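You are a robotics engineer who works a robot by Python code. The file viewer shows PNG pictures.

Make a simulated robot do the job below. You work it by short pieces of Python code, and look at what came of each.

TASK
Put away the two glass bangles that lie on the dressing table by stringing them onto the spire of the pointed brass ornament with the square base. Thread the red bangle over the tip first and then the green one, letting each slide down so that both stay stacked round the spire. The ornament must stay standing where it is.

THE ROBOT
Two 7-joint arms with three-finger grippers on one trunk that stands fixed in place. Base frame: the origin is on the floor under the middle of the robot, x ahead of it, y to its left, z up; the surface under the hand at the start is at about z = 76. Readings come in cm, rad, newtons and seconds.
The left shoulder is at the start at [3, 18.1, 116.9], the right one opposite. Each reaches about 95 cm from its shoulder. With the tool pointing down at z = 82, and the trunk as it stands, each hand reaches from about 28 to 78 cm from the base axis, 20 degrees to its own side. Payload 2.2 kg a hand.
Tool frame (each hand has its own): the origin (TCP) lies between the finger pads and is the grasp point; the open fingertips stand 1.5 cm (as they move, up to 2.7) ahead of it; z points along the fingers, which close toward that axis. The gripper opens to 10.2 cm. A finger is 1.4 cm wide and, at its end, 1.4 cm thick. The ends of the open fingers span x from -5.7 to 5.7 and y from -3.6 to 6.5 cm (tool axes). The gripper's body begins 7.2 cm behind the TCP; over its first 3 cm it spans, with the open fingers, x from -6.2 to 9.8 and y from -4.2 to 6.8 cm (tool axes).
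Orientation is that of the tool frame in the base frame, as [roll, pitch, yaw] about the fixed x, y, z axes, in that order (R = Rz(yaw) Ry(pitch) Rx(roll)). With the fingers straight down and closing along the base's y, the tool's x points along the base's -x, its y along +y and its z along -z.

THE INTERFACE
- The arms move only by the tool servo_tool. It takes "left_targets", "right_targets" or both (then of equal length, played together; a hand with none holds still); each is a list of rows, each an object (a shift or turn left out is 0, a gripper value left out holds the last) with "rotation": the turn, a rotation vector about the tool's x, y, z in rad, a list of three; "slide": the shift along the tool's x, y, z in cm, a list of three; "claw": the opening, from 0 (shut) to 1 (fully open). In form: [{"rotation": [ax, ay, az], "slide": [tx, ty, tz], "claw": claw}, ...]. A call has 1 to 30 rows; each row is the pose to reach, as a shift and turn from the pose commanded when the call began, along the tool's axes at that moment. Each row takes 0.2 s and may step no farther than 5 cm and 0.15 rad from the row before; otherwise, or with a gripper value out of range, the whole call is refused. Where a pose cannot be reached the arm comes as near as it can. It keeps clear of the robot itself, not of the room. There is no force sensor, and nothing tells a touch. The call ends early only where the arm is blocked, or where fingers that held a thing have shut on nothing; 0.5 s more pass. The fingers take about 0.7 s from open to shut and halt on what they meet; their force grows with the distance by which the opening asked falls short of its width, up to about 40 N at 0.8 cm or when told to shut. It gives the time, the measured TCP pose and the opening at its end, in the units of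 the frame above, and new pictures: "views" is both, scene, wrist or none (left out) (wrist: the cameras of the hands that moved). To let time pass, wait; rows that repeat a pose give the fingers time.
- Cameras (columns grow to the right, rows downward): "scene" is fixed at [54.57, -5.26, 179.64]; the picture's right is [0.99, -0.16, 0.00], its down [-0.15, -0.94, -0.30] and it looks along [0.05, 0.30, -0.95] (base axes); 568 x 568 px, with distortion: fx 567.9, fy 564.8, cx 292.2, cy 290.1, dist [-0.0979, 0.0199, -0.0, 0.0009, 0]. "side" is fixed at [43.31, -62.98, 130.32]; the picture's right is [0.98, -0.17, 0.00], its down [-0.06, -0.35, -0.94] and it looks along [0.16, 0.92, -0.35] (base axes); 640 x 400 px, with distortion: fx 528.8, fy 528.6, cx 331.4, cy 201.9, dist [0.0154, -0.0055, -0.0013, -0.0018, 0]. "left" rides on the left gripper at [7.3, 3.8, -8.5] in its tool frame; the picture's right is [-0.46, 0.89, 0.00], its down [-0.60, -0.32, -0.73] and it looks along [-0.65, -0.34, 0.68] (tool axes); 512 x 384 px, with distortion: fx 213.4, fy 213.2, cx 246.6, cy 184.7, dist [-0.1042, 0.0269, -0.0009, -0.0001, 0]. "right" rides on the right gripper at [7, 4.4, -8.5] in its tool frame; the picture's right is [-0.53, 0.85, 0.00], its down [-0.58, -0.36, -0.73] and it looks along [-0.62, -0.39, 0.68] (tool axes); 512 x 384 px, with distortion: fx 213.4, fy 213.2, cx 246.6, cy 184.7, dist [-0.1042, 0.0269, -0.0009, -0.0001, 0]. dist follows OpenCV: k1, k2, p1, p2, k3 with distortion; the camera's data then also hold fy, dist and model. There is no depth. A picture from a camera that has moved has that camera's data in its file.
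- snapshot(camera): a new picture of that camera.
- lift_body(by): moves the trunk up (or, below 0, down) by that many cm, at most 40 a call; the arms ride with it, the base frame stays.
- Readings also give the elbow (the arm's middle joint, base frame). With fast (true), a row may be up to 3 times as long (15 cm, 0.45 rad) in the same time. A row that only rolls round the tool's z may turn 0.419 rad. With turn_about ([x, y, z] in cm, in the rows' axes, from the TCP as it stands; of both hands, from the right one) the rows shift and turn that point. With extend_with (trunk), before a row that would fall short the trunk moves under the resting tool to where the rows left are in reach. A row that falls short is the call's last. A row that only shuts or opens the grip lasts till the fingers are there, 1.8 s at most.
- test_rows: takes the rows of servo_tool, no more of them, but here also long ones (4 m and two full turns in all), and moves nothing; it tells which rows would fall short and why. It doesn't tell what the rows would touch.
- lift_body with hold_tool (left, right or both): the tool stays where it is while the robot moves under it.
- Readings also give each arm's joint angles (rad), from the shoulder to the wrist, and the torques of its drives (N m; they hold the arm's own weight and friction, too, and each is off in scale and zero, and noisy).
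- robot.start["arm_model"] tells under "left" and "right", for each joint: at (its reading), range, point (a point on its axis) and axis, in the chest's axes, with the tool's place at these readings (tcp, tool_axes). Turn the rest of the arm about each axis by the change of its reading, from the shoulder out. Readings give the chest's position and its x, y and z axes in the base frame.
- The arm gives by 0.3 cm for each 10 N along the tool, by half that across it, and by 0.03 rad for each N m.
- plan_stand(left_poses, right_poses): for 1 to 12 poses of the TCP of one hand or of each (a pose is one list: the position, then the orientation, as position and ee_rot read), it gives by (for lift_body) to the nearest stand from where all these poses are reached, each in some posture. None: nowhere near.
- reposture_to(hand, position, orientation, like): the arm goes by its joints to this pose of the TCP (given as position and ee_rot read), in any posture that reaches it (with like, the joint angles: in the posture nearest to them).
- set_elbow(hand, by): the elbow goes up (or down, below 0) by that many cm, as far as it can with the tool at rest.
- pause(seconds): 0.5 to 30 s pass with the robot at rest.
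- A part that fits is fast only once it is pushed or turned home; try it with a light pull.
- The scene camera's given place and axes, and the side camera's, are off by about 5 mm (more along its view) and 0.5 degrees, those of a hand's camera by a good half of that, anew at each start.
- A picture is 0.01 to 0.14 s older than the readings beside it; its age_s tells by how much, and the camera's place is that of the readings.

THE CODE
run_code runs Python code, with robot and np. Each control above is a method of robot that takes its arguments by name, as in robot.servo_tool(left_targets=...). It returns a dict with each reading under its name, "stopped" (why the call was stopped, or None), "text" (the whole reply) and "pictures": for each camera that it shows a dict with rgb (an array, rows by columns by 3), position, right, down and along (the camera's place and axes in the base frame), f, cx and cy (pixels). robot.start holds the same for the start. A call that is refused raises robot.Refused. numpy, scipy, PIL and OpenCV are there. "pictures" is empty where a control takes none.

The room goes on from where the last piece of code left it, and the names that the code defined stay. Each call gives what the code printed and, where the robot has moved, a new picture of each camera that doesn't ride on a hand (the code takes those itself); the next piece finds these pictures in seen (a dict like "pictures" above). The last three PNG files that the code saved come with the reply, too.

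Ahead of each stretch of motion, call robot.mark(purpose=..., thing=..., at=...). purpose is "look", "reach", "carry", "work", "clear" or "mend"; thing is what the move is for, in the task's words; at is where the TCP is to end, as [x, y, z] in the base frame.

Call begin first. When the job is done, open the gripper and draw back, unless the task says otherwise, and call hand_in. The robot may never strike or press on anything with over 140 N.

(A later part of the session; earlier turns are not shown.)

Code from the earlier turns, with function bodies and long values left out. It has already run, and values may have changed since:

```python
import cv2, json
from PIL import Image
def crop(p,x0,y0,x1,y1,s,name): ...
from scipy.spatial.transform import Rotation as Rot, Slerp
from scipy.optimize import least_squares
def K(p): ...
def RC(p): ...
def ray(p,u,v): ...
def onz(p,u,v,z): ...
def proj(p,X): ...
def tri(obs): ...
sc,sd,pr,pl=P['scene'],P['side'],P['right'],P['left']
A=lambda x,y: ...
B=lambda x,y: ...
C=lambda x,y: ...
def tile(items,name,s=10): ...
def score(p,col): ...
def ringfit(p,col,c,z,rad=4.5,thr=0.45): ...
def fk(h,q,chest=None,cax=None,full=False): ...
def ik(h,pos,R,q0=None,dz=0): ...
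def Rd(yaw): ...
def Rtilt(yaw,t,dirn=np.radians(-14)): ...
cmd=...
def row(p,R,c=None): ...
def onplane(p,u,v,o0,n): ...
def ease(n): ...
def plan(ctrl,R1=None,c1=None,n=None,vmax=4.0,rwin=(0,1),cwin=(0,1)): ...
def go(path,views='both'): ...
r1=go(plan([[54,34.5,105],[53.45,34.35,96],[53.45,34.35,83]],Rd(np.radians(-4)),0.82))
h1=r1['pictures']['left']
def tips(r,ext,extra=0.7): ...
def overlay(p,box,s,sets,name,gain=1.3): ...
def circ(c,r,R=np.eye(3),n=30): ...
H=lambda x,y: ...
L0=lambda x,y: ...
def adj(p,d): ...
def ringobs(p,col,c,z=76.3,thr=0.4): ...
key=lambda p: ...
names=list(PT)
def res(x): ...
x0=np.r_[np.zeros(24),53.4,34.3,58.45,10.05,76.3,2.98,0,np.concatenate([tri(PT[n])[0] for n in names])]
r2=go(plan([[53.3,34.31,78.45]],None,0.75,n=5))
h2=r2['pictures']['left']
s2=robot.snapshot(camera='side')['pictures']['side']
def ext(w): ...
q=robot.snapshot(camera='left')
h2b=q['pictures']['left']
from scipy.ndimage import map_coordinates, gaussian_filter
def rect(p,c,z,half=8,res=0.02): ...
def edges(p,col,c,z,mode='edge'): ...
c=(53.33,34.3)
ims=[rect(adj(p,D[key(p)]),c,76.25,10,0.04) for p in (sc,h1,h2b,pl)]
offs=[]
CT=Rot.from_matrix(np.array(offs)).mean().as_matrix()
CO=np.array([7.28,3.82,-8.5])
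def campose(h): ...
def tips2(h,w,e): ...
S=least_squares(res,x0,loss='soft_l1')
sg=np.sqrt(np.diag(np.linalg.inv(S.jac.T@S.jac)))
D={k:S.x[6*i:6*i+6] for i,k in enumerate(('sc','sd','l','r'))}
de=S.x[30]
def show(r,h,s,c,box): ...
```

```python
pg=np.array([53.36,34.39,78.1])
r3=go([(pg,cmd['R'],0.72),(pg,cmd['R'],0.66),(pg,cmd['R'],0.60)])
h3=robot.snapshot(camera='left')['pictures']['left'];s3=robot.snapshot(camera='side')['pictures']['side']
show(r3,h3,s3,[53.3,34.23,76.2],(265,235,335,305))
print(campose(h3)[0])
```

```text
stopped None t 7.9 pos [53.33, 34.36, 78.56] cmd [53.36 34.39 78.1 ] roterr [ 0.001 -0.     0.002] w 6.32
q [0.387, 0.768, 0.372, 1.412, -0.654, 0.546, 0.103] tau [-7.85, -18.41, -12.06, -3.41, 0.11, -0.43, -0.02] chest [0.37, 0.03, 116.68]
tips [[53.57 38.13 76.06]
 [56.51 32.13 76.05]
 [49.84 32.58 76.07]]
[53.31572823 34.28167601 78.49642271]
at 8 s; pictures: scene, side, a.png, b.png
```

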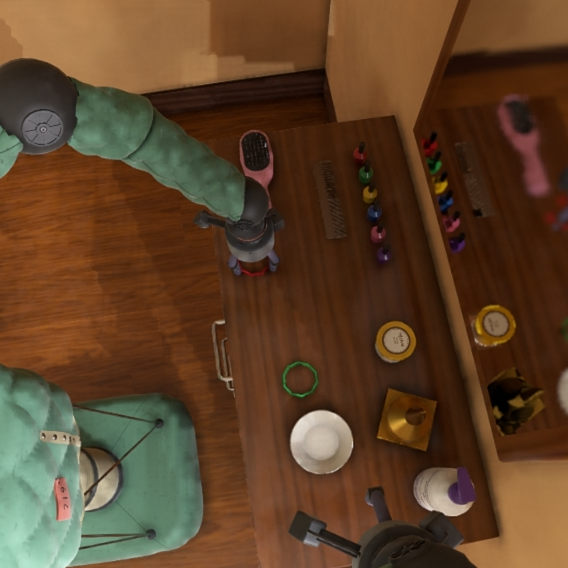

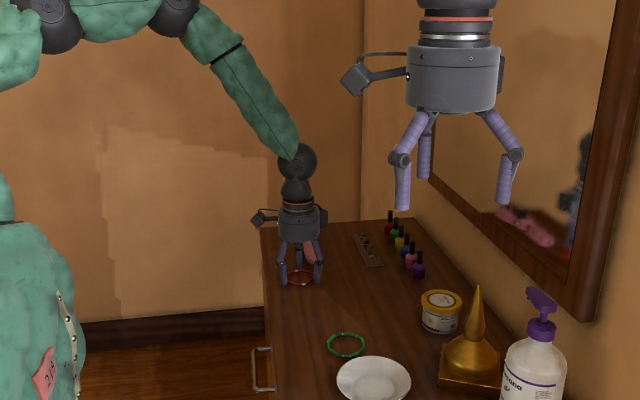

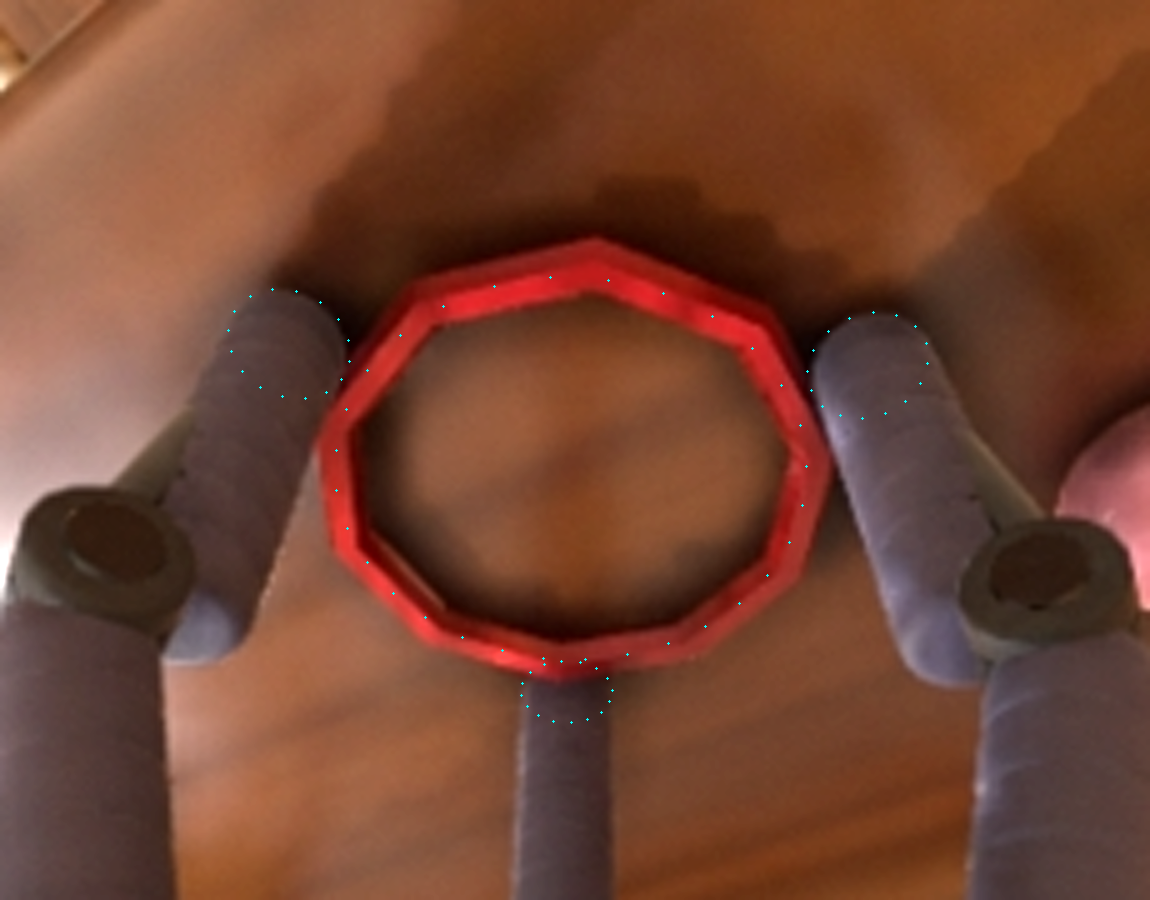

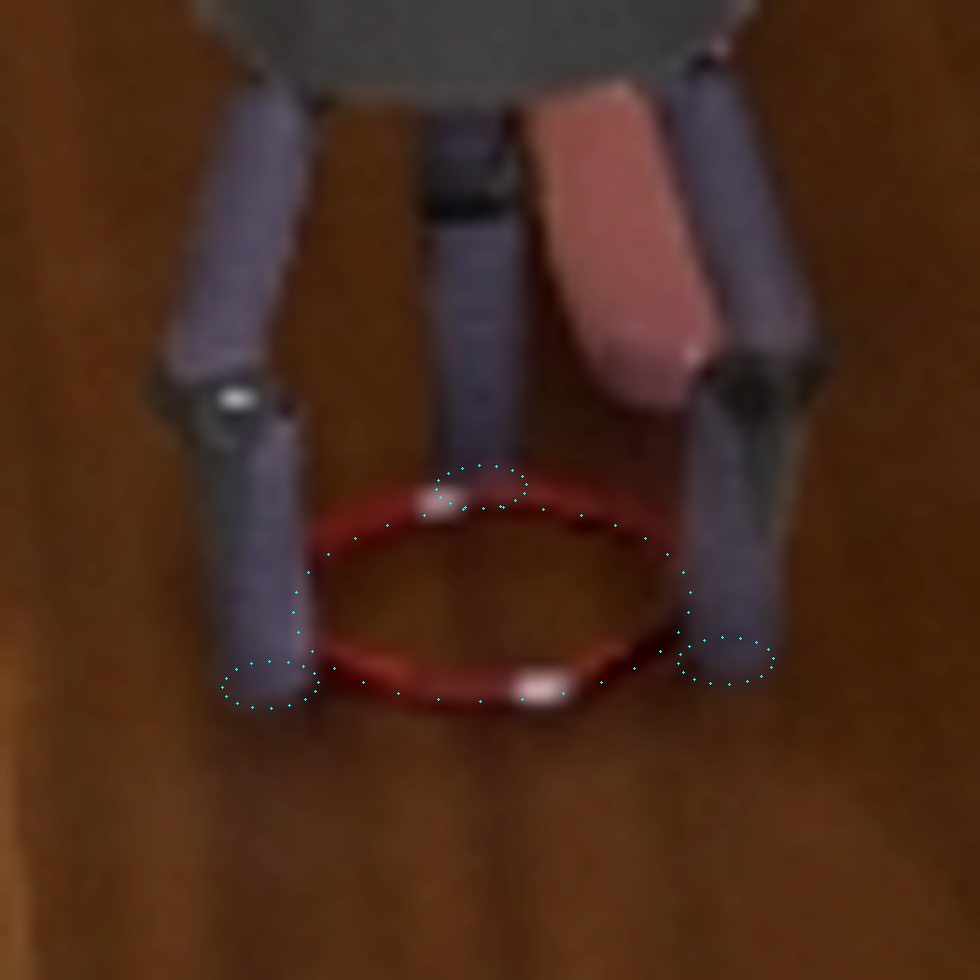

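```python
TIP=np.array([75.77,-0.33,92.0])
Rp=Rtilt(np.radians(-44),np.radians(10));zp=Rp[:,2]
robot.mark(purpose='carry',thing='red bangle',at=(np.r_[TIP[:2],83.8]-2.15*zp).round(1).tolist())
r4=go(plan([[53.36,34.39,81],[53.7,33.8,83.5]],n=5))
h4=robot.snapshot(camera='left')['pictures']['left'];s4=robot.snapshot(camera='side')['pictures']['side']
p4,R4=campose(h4)
show(r4,h4,s4,p4+2.2*R4[:,2],(265,215,335,285))
```

```text
stopped stopped in row 5 (left hand): the held thing left the tool; the commanded pose is now the measured one t 9.8 pos [53.65, 33.76, 83.6] cmd [53.7 33.8 83.5] roterr [ 0.    -0.002  0.001] w 5.91
q [0.344, 0.668, 0.354, 1.473, -0.6, 0.606, 0.08] tau [-8.98, -20.69, -13.72, -4.24, 0.11, -0.26, 0.04] chest [0.42, 0.06, 116.67]
tips [[53.88 37.26 81.06]
 [56.66 31.57 81.06]
 [50.35 32.   81.07]]
at 10 s; pictures: scene, side, a.png, b.png
```

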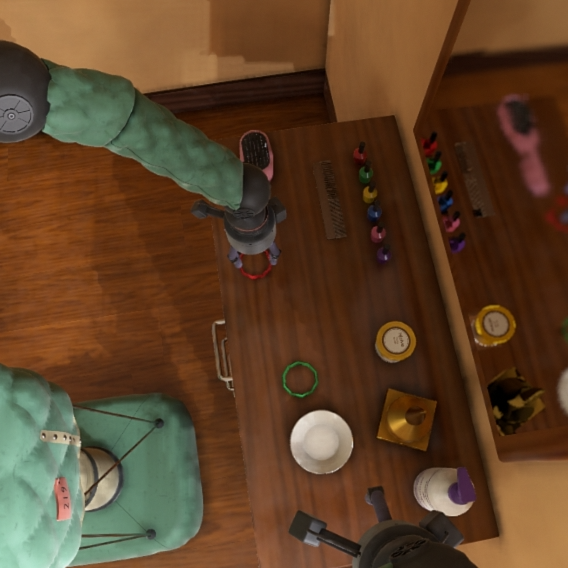

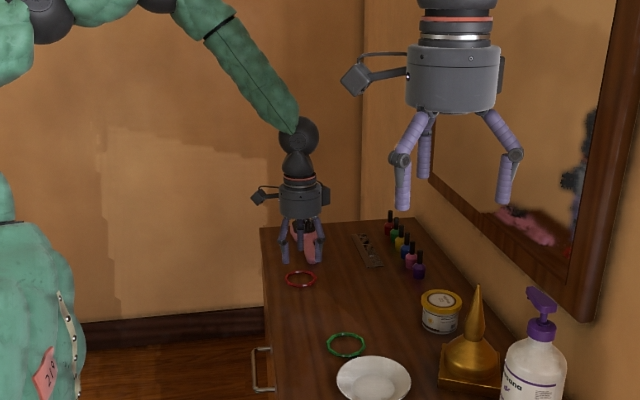

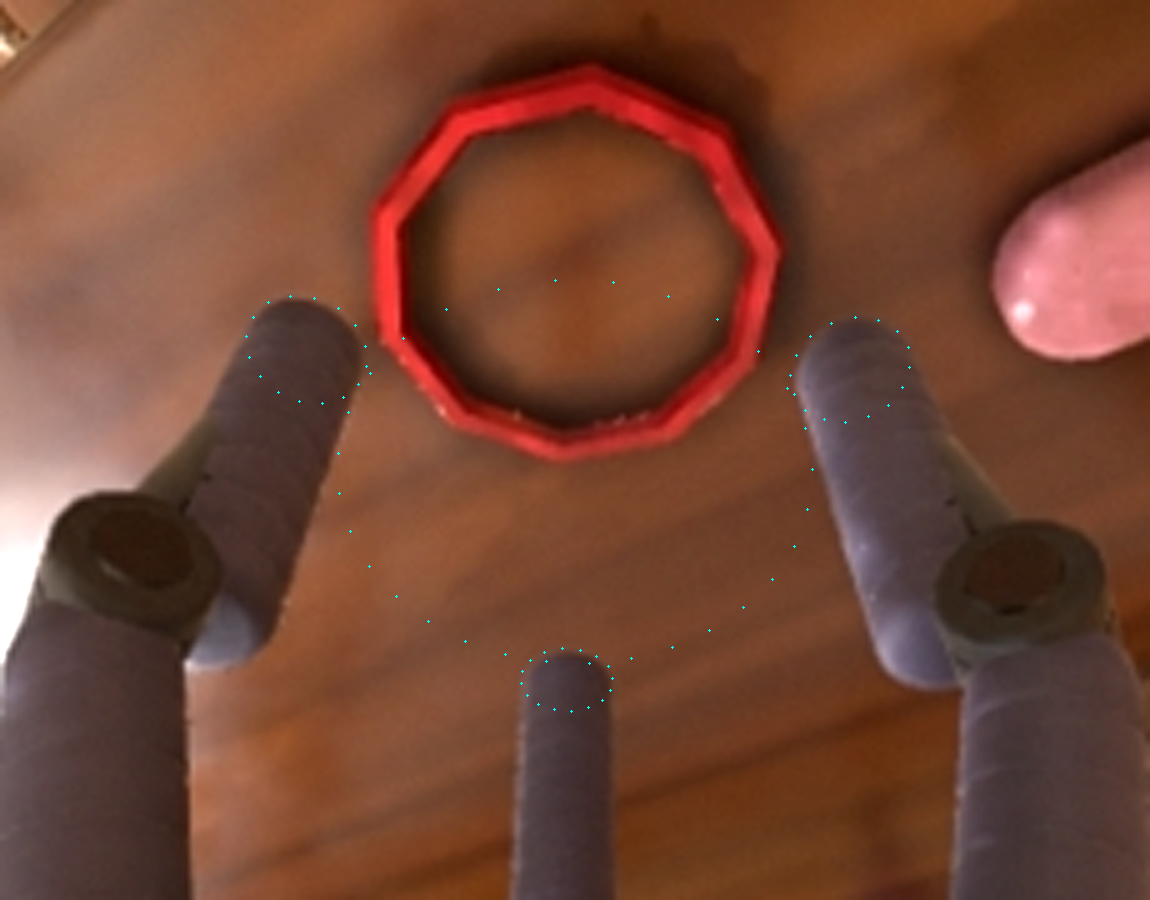

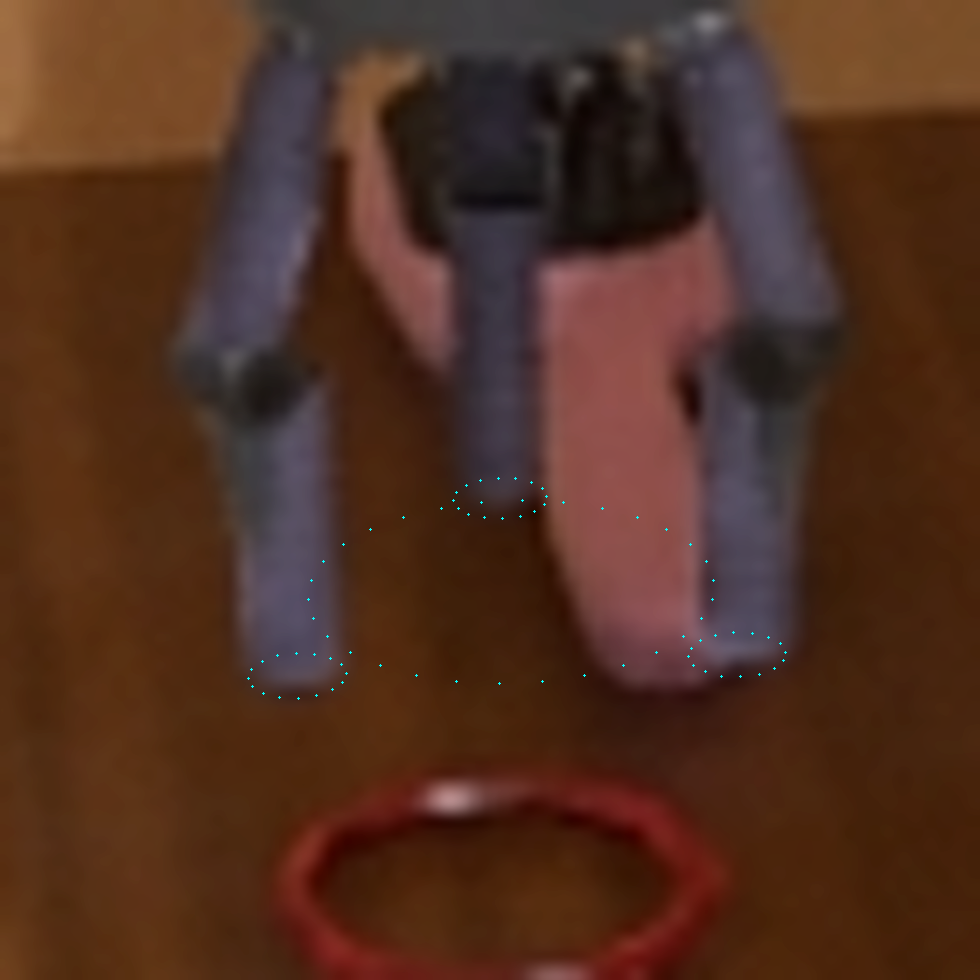

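```python
print(r4['text'])
cmd['p']=np.array(r4['left_position'],float);cmd['R']=Rot.from_euler('xyz',r4['left_ee_rot']).as_matrix()
print(edges(adj(h4,D['l']),'red',(53.5,33.7),76.2),ringfit(adj(h4,D['l']),'red',(53.5,33.7),76.3,thr=0.4))
for z in (76.1,76.3): print(z,edges(adj(h3,D['l']),'red',(53.3,34.25),z),ringfit(adj(h3,D['l']),'red',(53.3,34.25),z,thr=0.4))
p3,R3=campose(h3)
im=np.clip(rect(adj(h3,D['l']),p3,76.33,5.5,0.01)*1.7,0,255).astype(np.uint8)
tp3,_=tips2(h3,6.32,2.17)
for t in tp3: cv2.circle(im,(int(550+(t[0]-p3[0])*100),int(550-(t[1]-p3[1])*100)),70,(0,255,255),1)
Image.fromarray(im).save('a.png')
ss=[robot.snapshot(camera='side')['pictures']['side'] for _ in range(4)]
sa=dict(ss[0]);sa['rgb']=np.mean([s['rgb'] for s in ss],0).astype(np.uint8)
overlay(sa,(380,140,450,220),13,[],'b.png',1.6)
overlay(h3,(160,90,320,200),8,[],'c.png',1.8)
```

```text
time: 9.8
left_position: [53.65, 33.76, 83.6]
left_ee_rot: [3.141, 0.002, 3.073]
left_grip_width: 5.91
left_joint angles: [0.344, 0.668, 0.354, 1.473, -0.6, 0.606, 0.08]
left_joint torques: [-8.98, -20.69, -13.72, -4.24, 0.11, -0.26, 0.04]
left_elbow: [30.62, 34.85, 133.49]
right_position: [62.56, -15.78, 113.55]
right_ee_rot: [3.14, -0.002, -3.141]
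right_grip_width: 9.93
right_joint angles: [-0.15, 0.628, 0.086, 1.227, -0.363, 1.272, 0.271]
right_joint torques: [-7.67, -21.59, -14.34, -9.07, 0.0, -0.07, -0.05]
right_elbow: [28.72, -23.66, 143.35]
left joints allow a turn about the tool's z of: [2.967, -2.967]
trunk travel left (down, up): [-25.3, 28.7]
chest position: [0.42, 0.06, 116.67]
chest axes: [[1.0, 0.0, -0.0037], [0.0, 1.0, -0.0007], [0.0037, 0.0007, 1.0]]
stopped in row 5 (left hand): the held thing left the tool; the commanded pose is now the measured one
{'R': np.float64(2.923), 'c': array([53.32, 33.77]), 'vertex': np.float64(0.1), 'ell': array([ 0.003, -0.027]), 'w': np.float64(0.66)} (array([53.3 , 33.75,  2.94]), 1792, np.float64(0.66))
76.1 {'R': np.float64(2.945), 'c': array([53.26, 34.32]), 'vertex': np.float64(0.1), 'ell': array([ 0.003, -0.021]), 'w': np.float64(0.74)} (array([53.31, 34.26,  2.98]), 2489, np.float64(0.69))
76.3 {'R': np.float64(2.885), 'c': array([53.13, 34.4 ]), 'vertex': np.float64(0.8), 'ell': array([ 0.003, -0.025]), 'w': np.float64(0.72)} (array([53.19, 34.34,  2.93]), 2527, np.float64(0.69))
at 10 s; pictures: a.png, b.png, c.png
```

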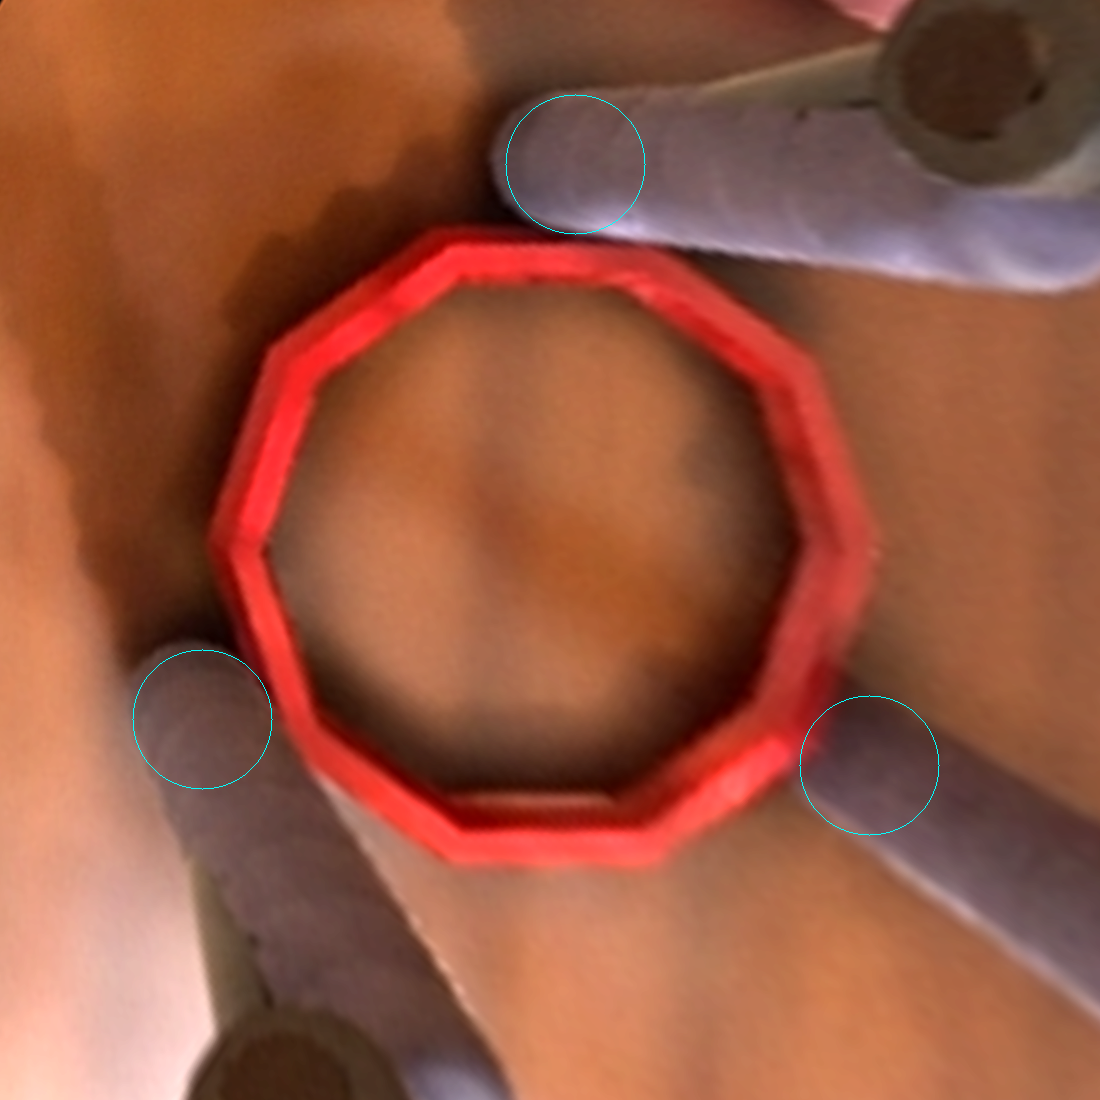

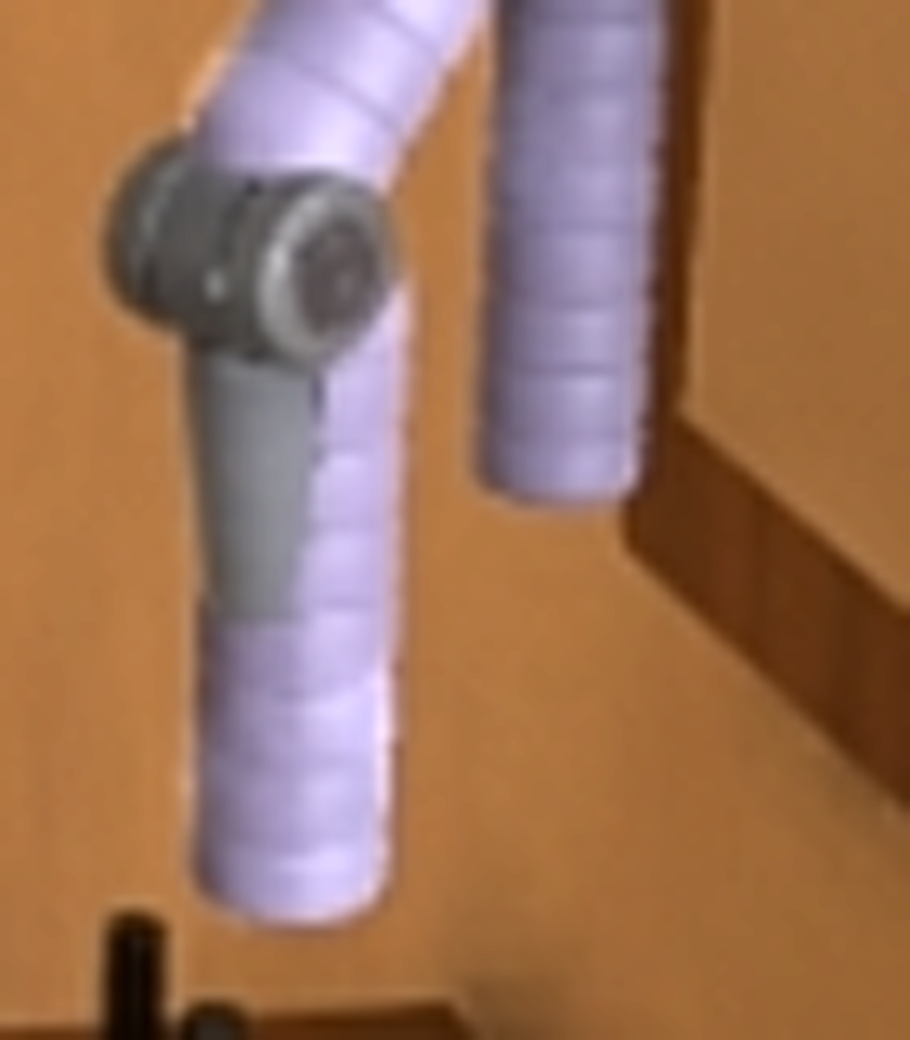

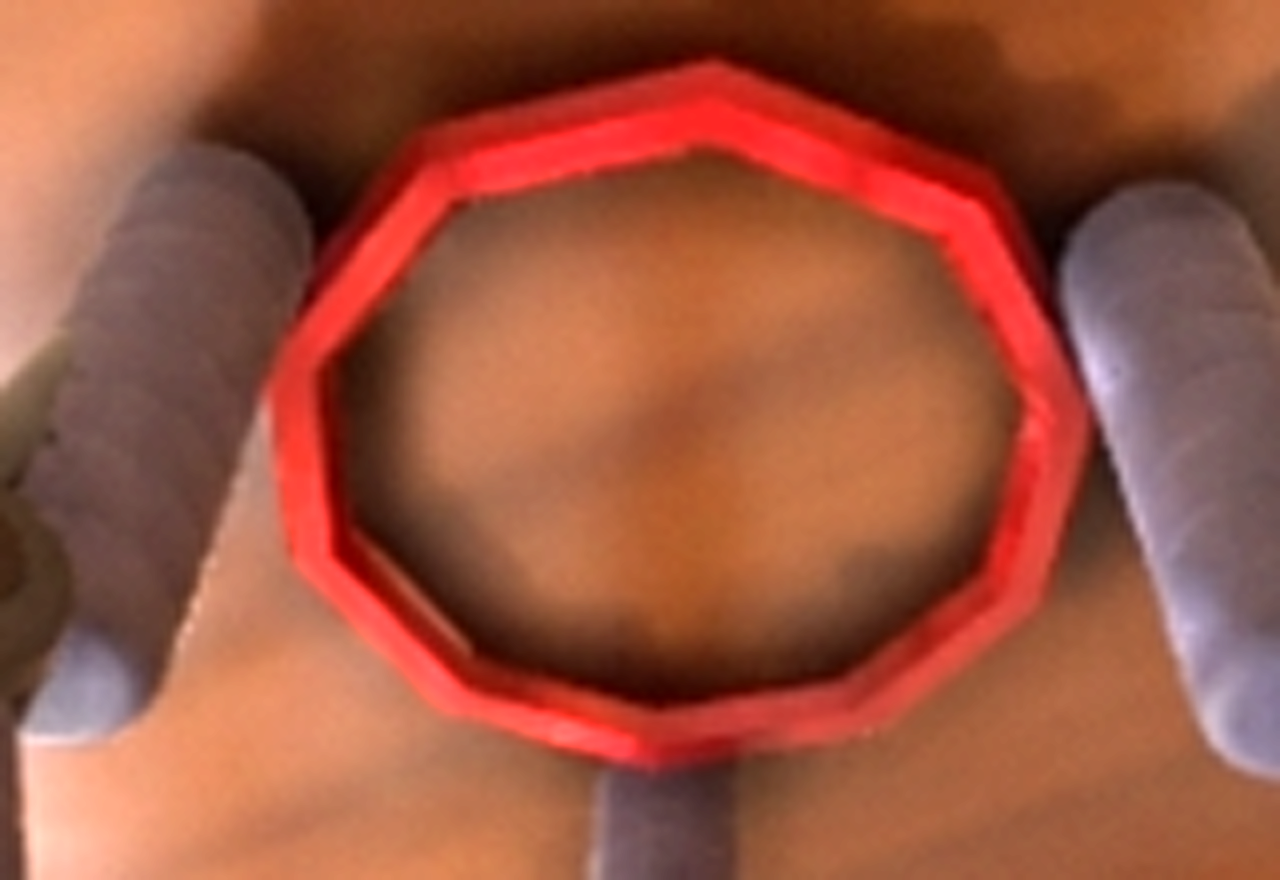

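```python
overlay(h2b,(188,90,306,192),10,[],'a.png',1.15)
sc4=seen['scene']
overlay(h2b,(70,230,130,275),16,[],'b.png',1.0)
a_=rect(adj(sc,D['sc']),(53.3,34.3),76.25,6,0.024);b_=rect(adj(sc4,D['sc']),(53.3,34.3),76.25,6,0.024)
c_=rect(adj(sd,D['sd']),(53.3,34.3),76.25,6,0.024);d_=rect(adj(sa,D['sd']),(53.3,34.3),76.25,6,0.024)
Image.fromarray(np.clip(1.5*np.vstack([np.hstack([a_,b_]),np.hstack([c_,d_])]),0,255).astype(np.uint8)).save('c.png')
print(r3['text'])
```

```text
time: 7.9
left_position: [53.33, 34.36, 78.56]
left_ee_rot: [3.141, 0.0, 3.074]
left_grip_width: 6.32
left_joint angles: [0.387, 0.768, 0.372, 1.412, -0.654, 0.546, 0.103]
left_joint torques: [-7.85, -18.41, -12.06, -3.41, 0.11, -0.43, -0.02]
left_elbow: [32.6, 35.45, 129.47]
right_position: [62.54, -15.81, 113.55]
right_ee_rot: [3.14, -0.002, -3.141]
right_grip_width: 9.93
right_joint angles: [-0.15, 0.63, 0.086, 1.227, -0.363, 1.272, 0.271]
right_joint torques: [-7.69, -21.0, -14.34, -9.5, 0.0, -0.04, -0.07]
right_elbow: [28.72, -23.66, 143.35]
left joints allow a turn about the tool's z of: [3.142, -2.967]
trunk travel left (down, up): [-25.3, 28.7]
chest position: [0.37, 0.03, 116.68]
chest axes: [[1.0, 0.0, -0.0032], [0.0, 1.0, -0.0004], [0.0032, 0.0004, 1.0]]
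at 10 s; pictures: a.png, b.png, c.png
```

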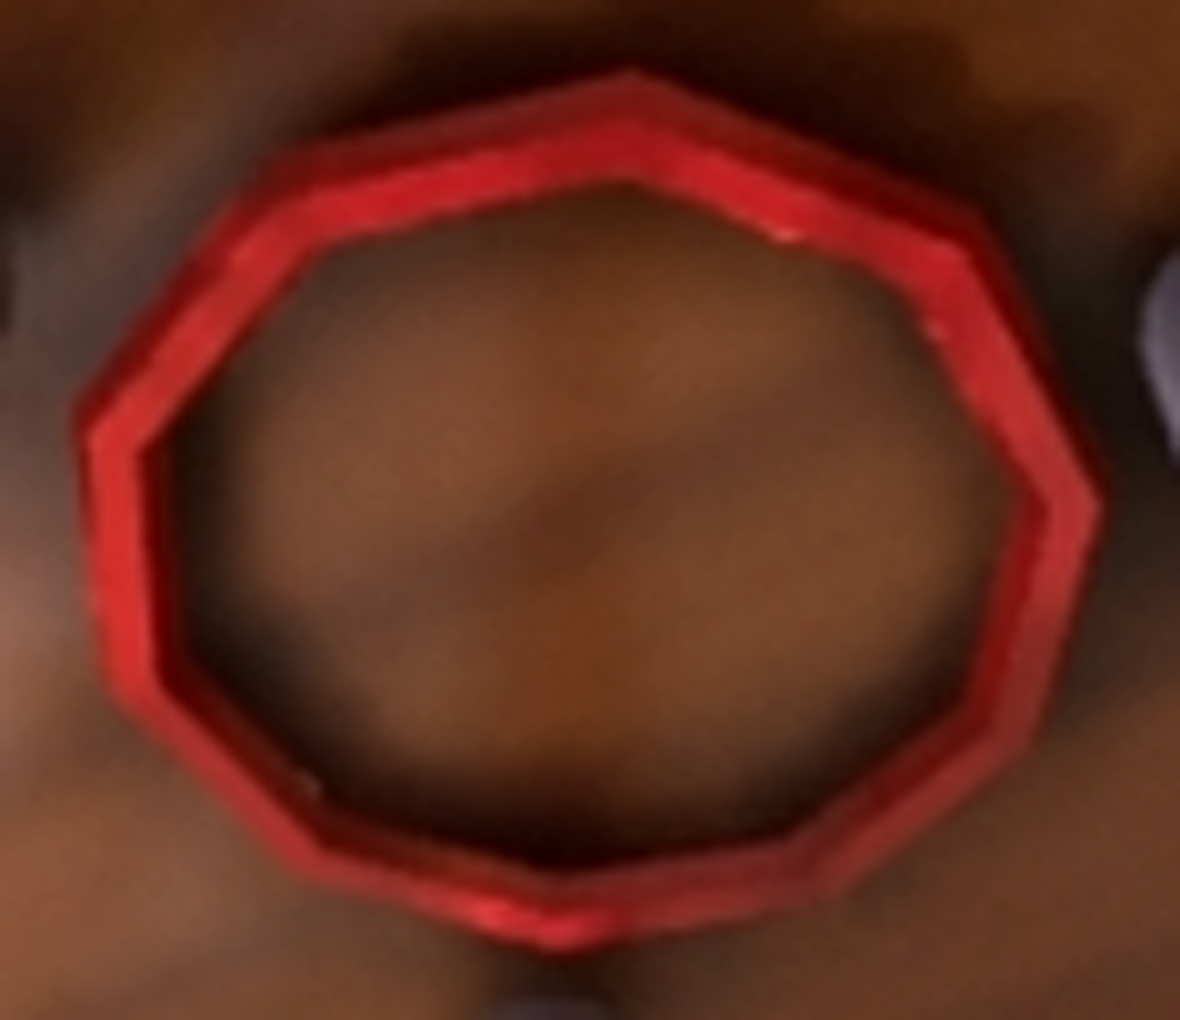

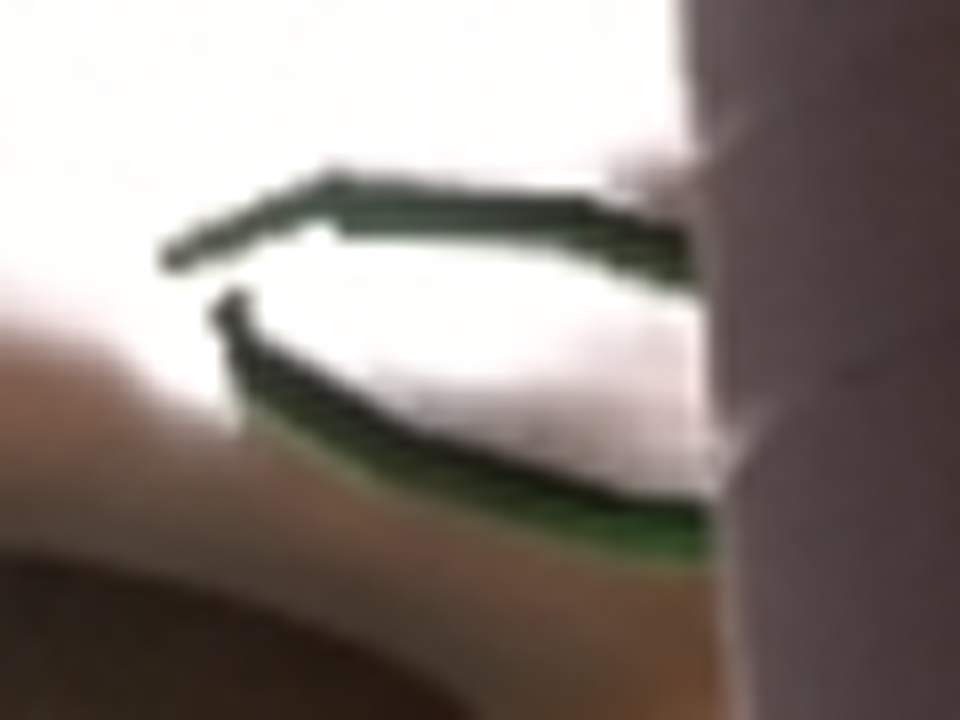

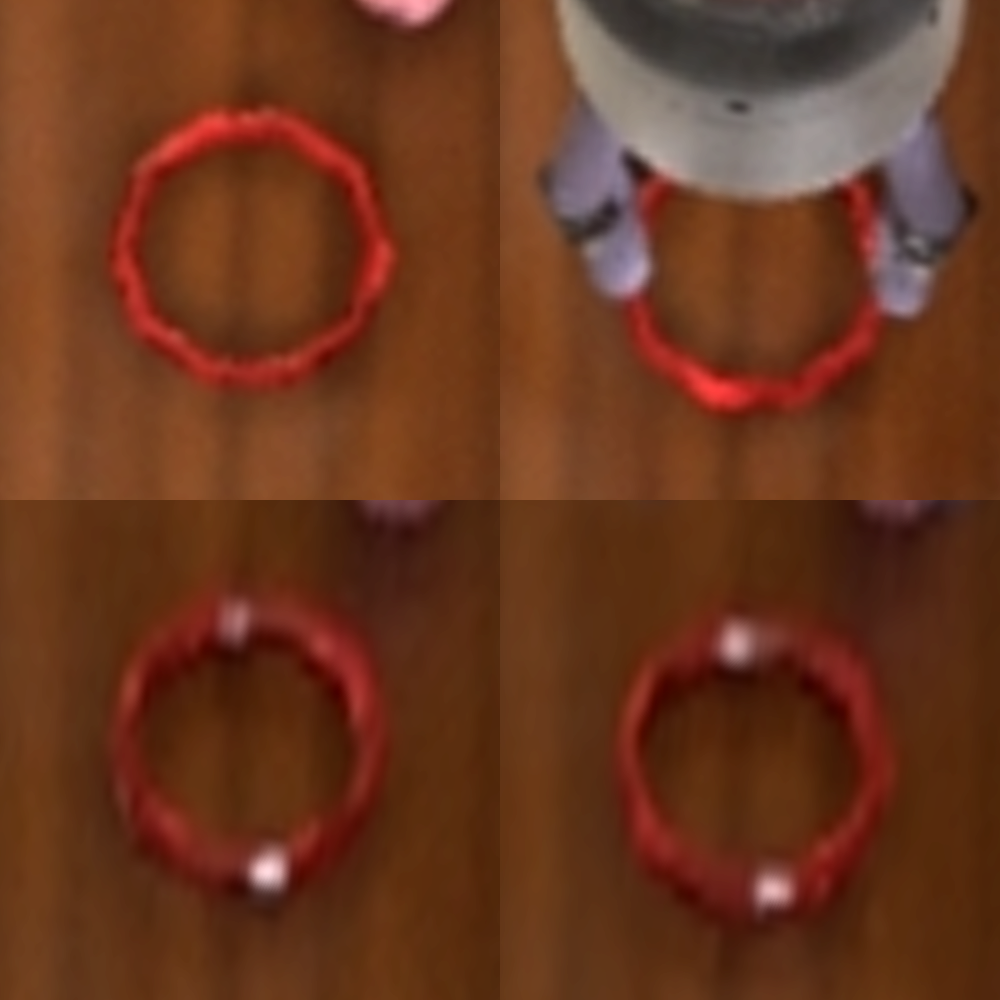

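```python
robot.mark(purpose='mend',thing='red bangle',at=[53.43,33.82,78.45])
path=plan([[53.43,33.82,82],[53.43,33.82,78.42]],Rd(0),None,n=7)
path=[(p,R,0.73) for p,R,c in path]
r5=go(path)
h5=robot.snapshot(camera='left')['pictures']['left']
def ringtool(h,col,dz=2.45,c=None):
    p,R=campose(h);q=adj(h,D['l']);z=p[2]-dz;c=p[:2] if c is None else c
    for i in range(3):
        e=edges(q,col,c,z);k=2.962/e['R']
        X=q['position']+(np.r_[e['c'],z]-q['position'])*k;c=X[:2];z=X[2]
    return (X-p).round(3),e['vertex']
print('h2',ringtool(h2b,'red'),'h3',ringtool(h3,'red'),'h5',ringtool(h5,'red'))
overlay(h5,(130,50,360,230),5,[],'a.png')
```

```text
stopped None t 11.7 pos [53.42, 33.85, 78.41] cmd [53.43 33.82 78.42] roterr [-0.001  0.002  0.001] w 7.19
q [0.377, 0.759, 0.391, 1.403, -0.66, 0.548, 0.185] tau [-8.78, -22.1, -13.56, -3.69, 0.2, -0.23, 0.1] chest [0.43, 0.06, 116.67]
h2 (array([ 0.101,  0.097, -2.619]), np.float64(0.5)) h3 (array([-0.016,  0.018, -2.457]), np.float64(0.2)) h5 (array([ 0.008,  0.012, -2.42 ]), np.float64(0.2))
at 12 s; pictures: scene, side, a.png
```

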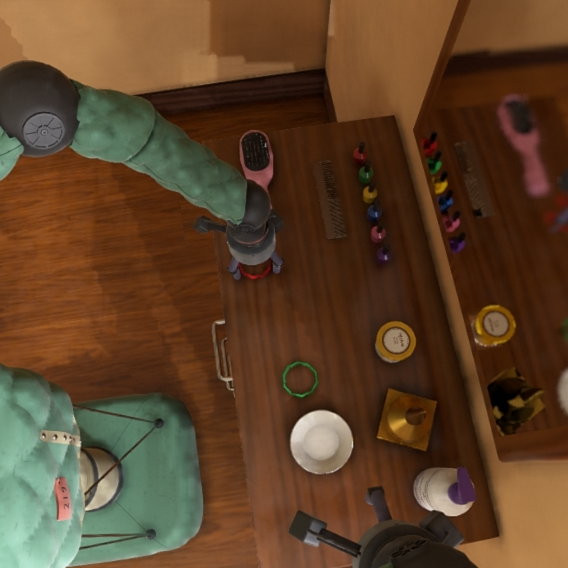

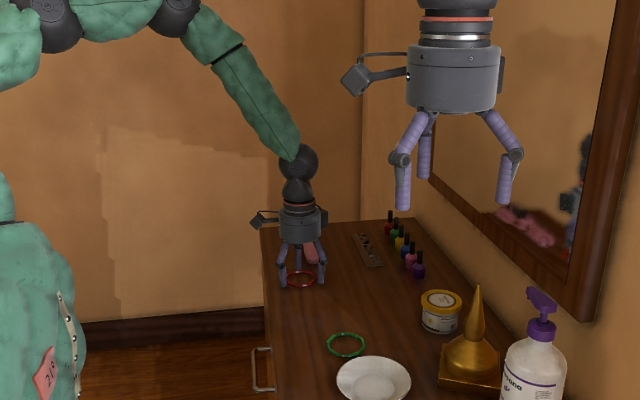

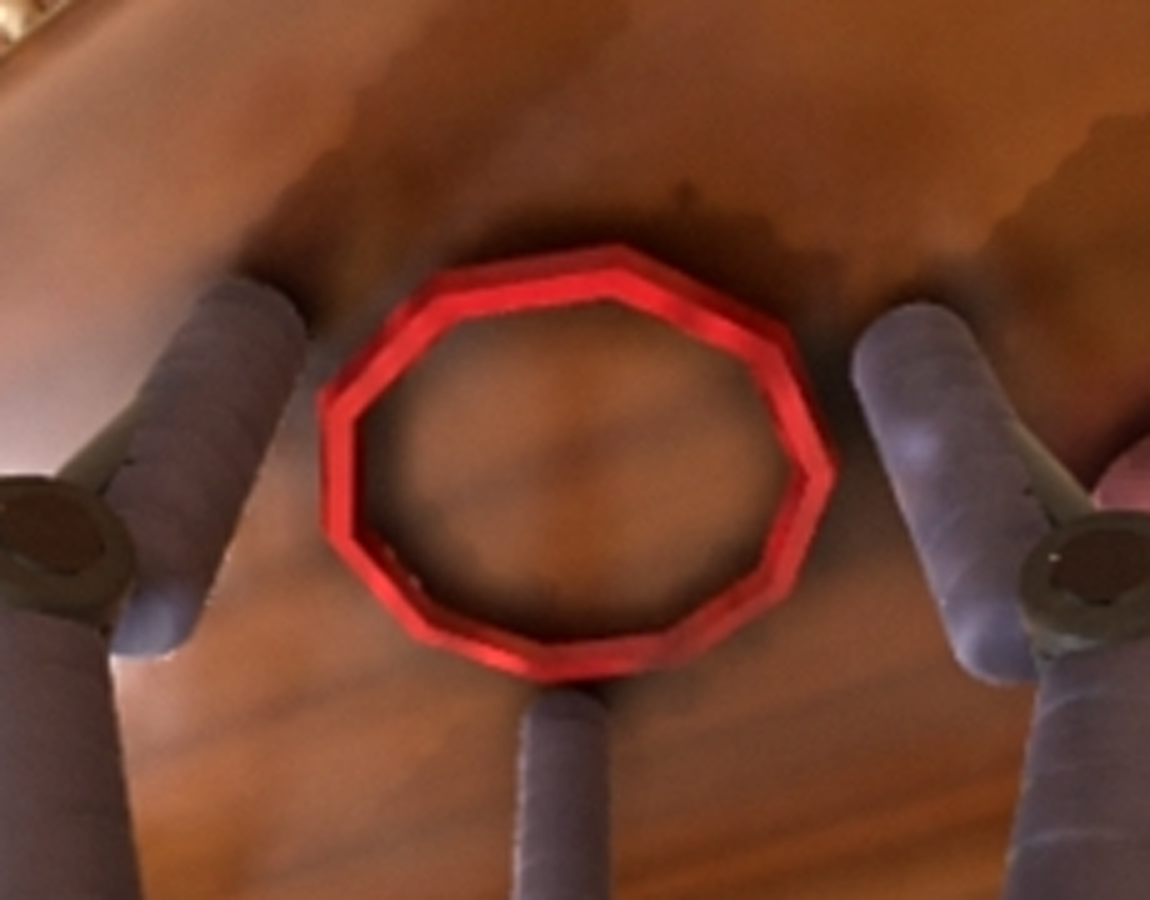

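```python
r6=go([(cmd['p'],cmd['R'],0.628)])
h6=robot.snapshot(camera='left')['pictures']['left']
print(ringtool(h6,'red'))
def knuck(h,ref=h3):
    out=[]
    for (x0,y0,x1,y1) in ((141,150,165,170),(326,156,352,175)):
        g=lambda p:cv2.resize(cv2.cvtColor(p['rgb'],cv2.COLOR_RGB2GRAY).astype(np.float32),None,fx=8,fy=8,interpolation=cv2.INTER_CUBIC)
        T_=g(ref)[y0*8:y1*8,x0*8:x1*8];I=g(h)[(y0-8)*8:(y1+8)*8,(x0-22)*8:(x1+22)*8]
        m=cv2.matchTemplate(I,T_,cv2.TM_CCOEFF_NORMED);j=np.unravel_index(m.argmax(),m.shape)
        out.append((j[1]/8-22,j[0]/8-8,round(float(m.max()),2)))
    return np.array(out).tolist()
for n,h in (('h2 .75',h2b),('h5 .73',h5),('h4 .60',h4),('h6',h6)): print(n,knuck(h))
overlay(h6,(130,50,360,230),5,[],'a.png')
```

```text
stopped None t 12.4 pos [53.58, 33.89, 78.55] cmd [53.43 33.82 78.42] roterr [-0.001  0.002  0.001] w 6.4
q [0.377, 0.763, 0.389, 1.401, -0.656, 0.55, 0.183] tau [-8.52, -20.74, -13.14, -3.44, 0.08, -0.22, 0.0] chest [0.42, 0.05, 116.68]
(array([ 0.044,  0.08 , -2.424]), np.float64(-0.4))
h2 .75 [[-15.625, -1.375, 0.84], [16.375, -1.5, 0.7]]
h5 .73 [[-12.75, -1.375, 0.81], [12.75, -1.0, 0.83]]
h4 .60 [[5.25, 0.875, 0.92], [-5.0, 0.625, 0.84]]
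h6 [[-0.75, -0.125, 0.95], [0.875, -0.125, 0.96]]
at 12 s; pictures: scene, side, a.png
```

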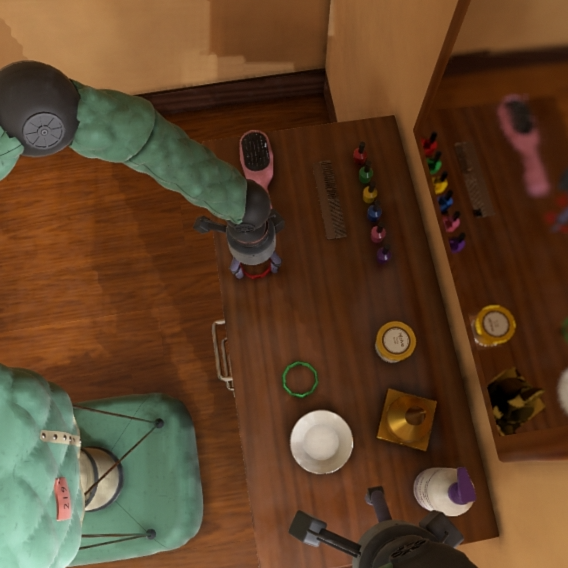

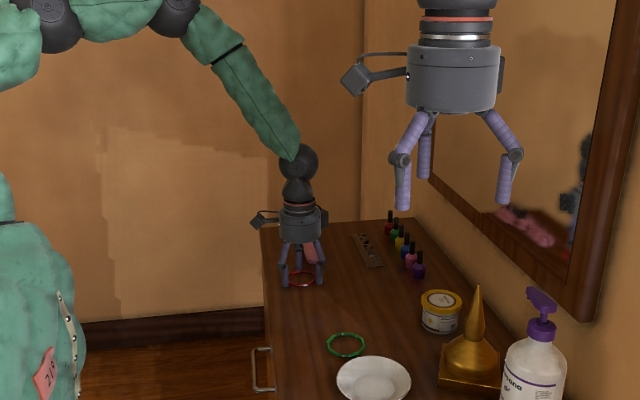

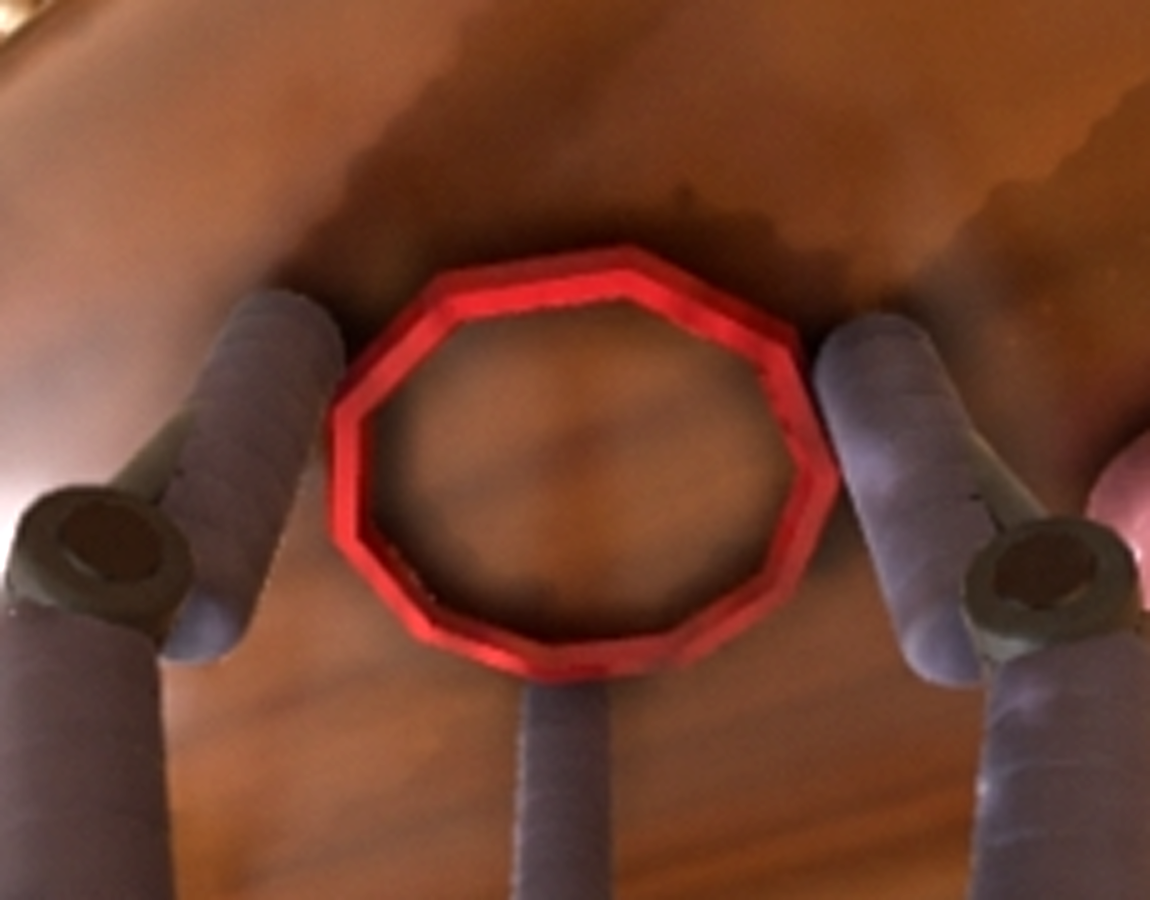

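```python
r7=go(plan([cmd['p']+[0,0,1.2]],n=3))
h7=robot.snapshot(camera='left')['pictures']['left']
print(ringtool(h7,'red'),knuck(h7))
overlay(h7,(130,50,360,230),5,[],'a.png')
if not r7['stopped']:
    q=robot.pause(seconds=2);print(q['stopped'],q['time'],q['left_grip_width'])
    h8=robot.snapshot(camera='left')['pictures']['left']
    print(ringtool(h8,'red'),knuck(h8))
    overlay(h8,(130,50,360,230),5,[],'b.png')
```

```text
stopped None t 13.5 pos [53.6, 33.76, 79.71] cmd [53.43 33.82 79.62] roterr [-0.001  0.002  0.001] w 6.4
q [0.37, 0.737, 0.387, 1.419, -0.644, 0.559, 0.176] tau [-9.4, -21.11, -14.26, -3.96, 0.3, -0.07, -0.06] chest [0.43, 0.06, 116.67]
(array([ 0.075,  0.012, -2.336]), np.float64(-0.8)) [[-0.75, -0.125, 0.94], [0.75, 0.0, 0.95]]
None 15.5 6.4
(array([ 0.071,  0.015, -2.336]), np.float64(-0.8)) [[-0.75, -0.125, 0.92], [0.75, 0.0, 0.95]]
at 15 s; pictures: scene, side, a.png, b.png
```

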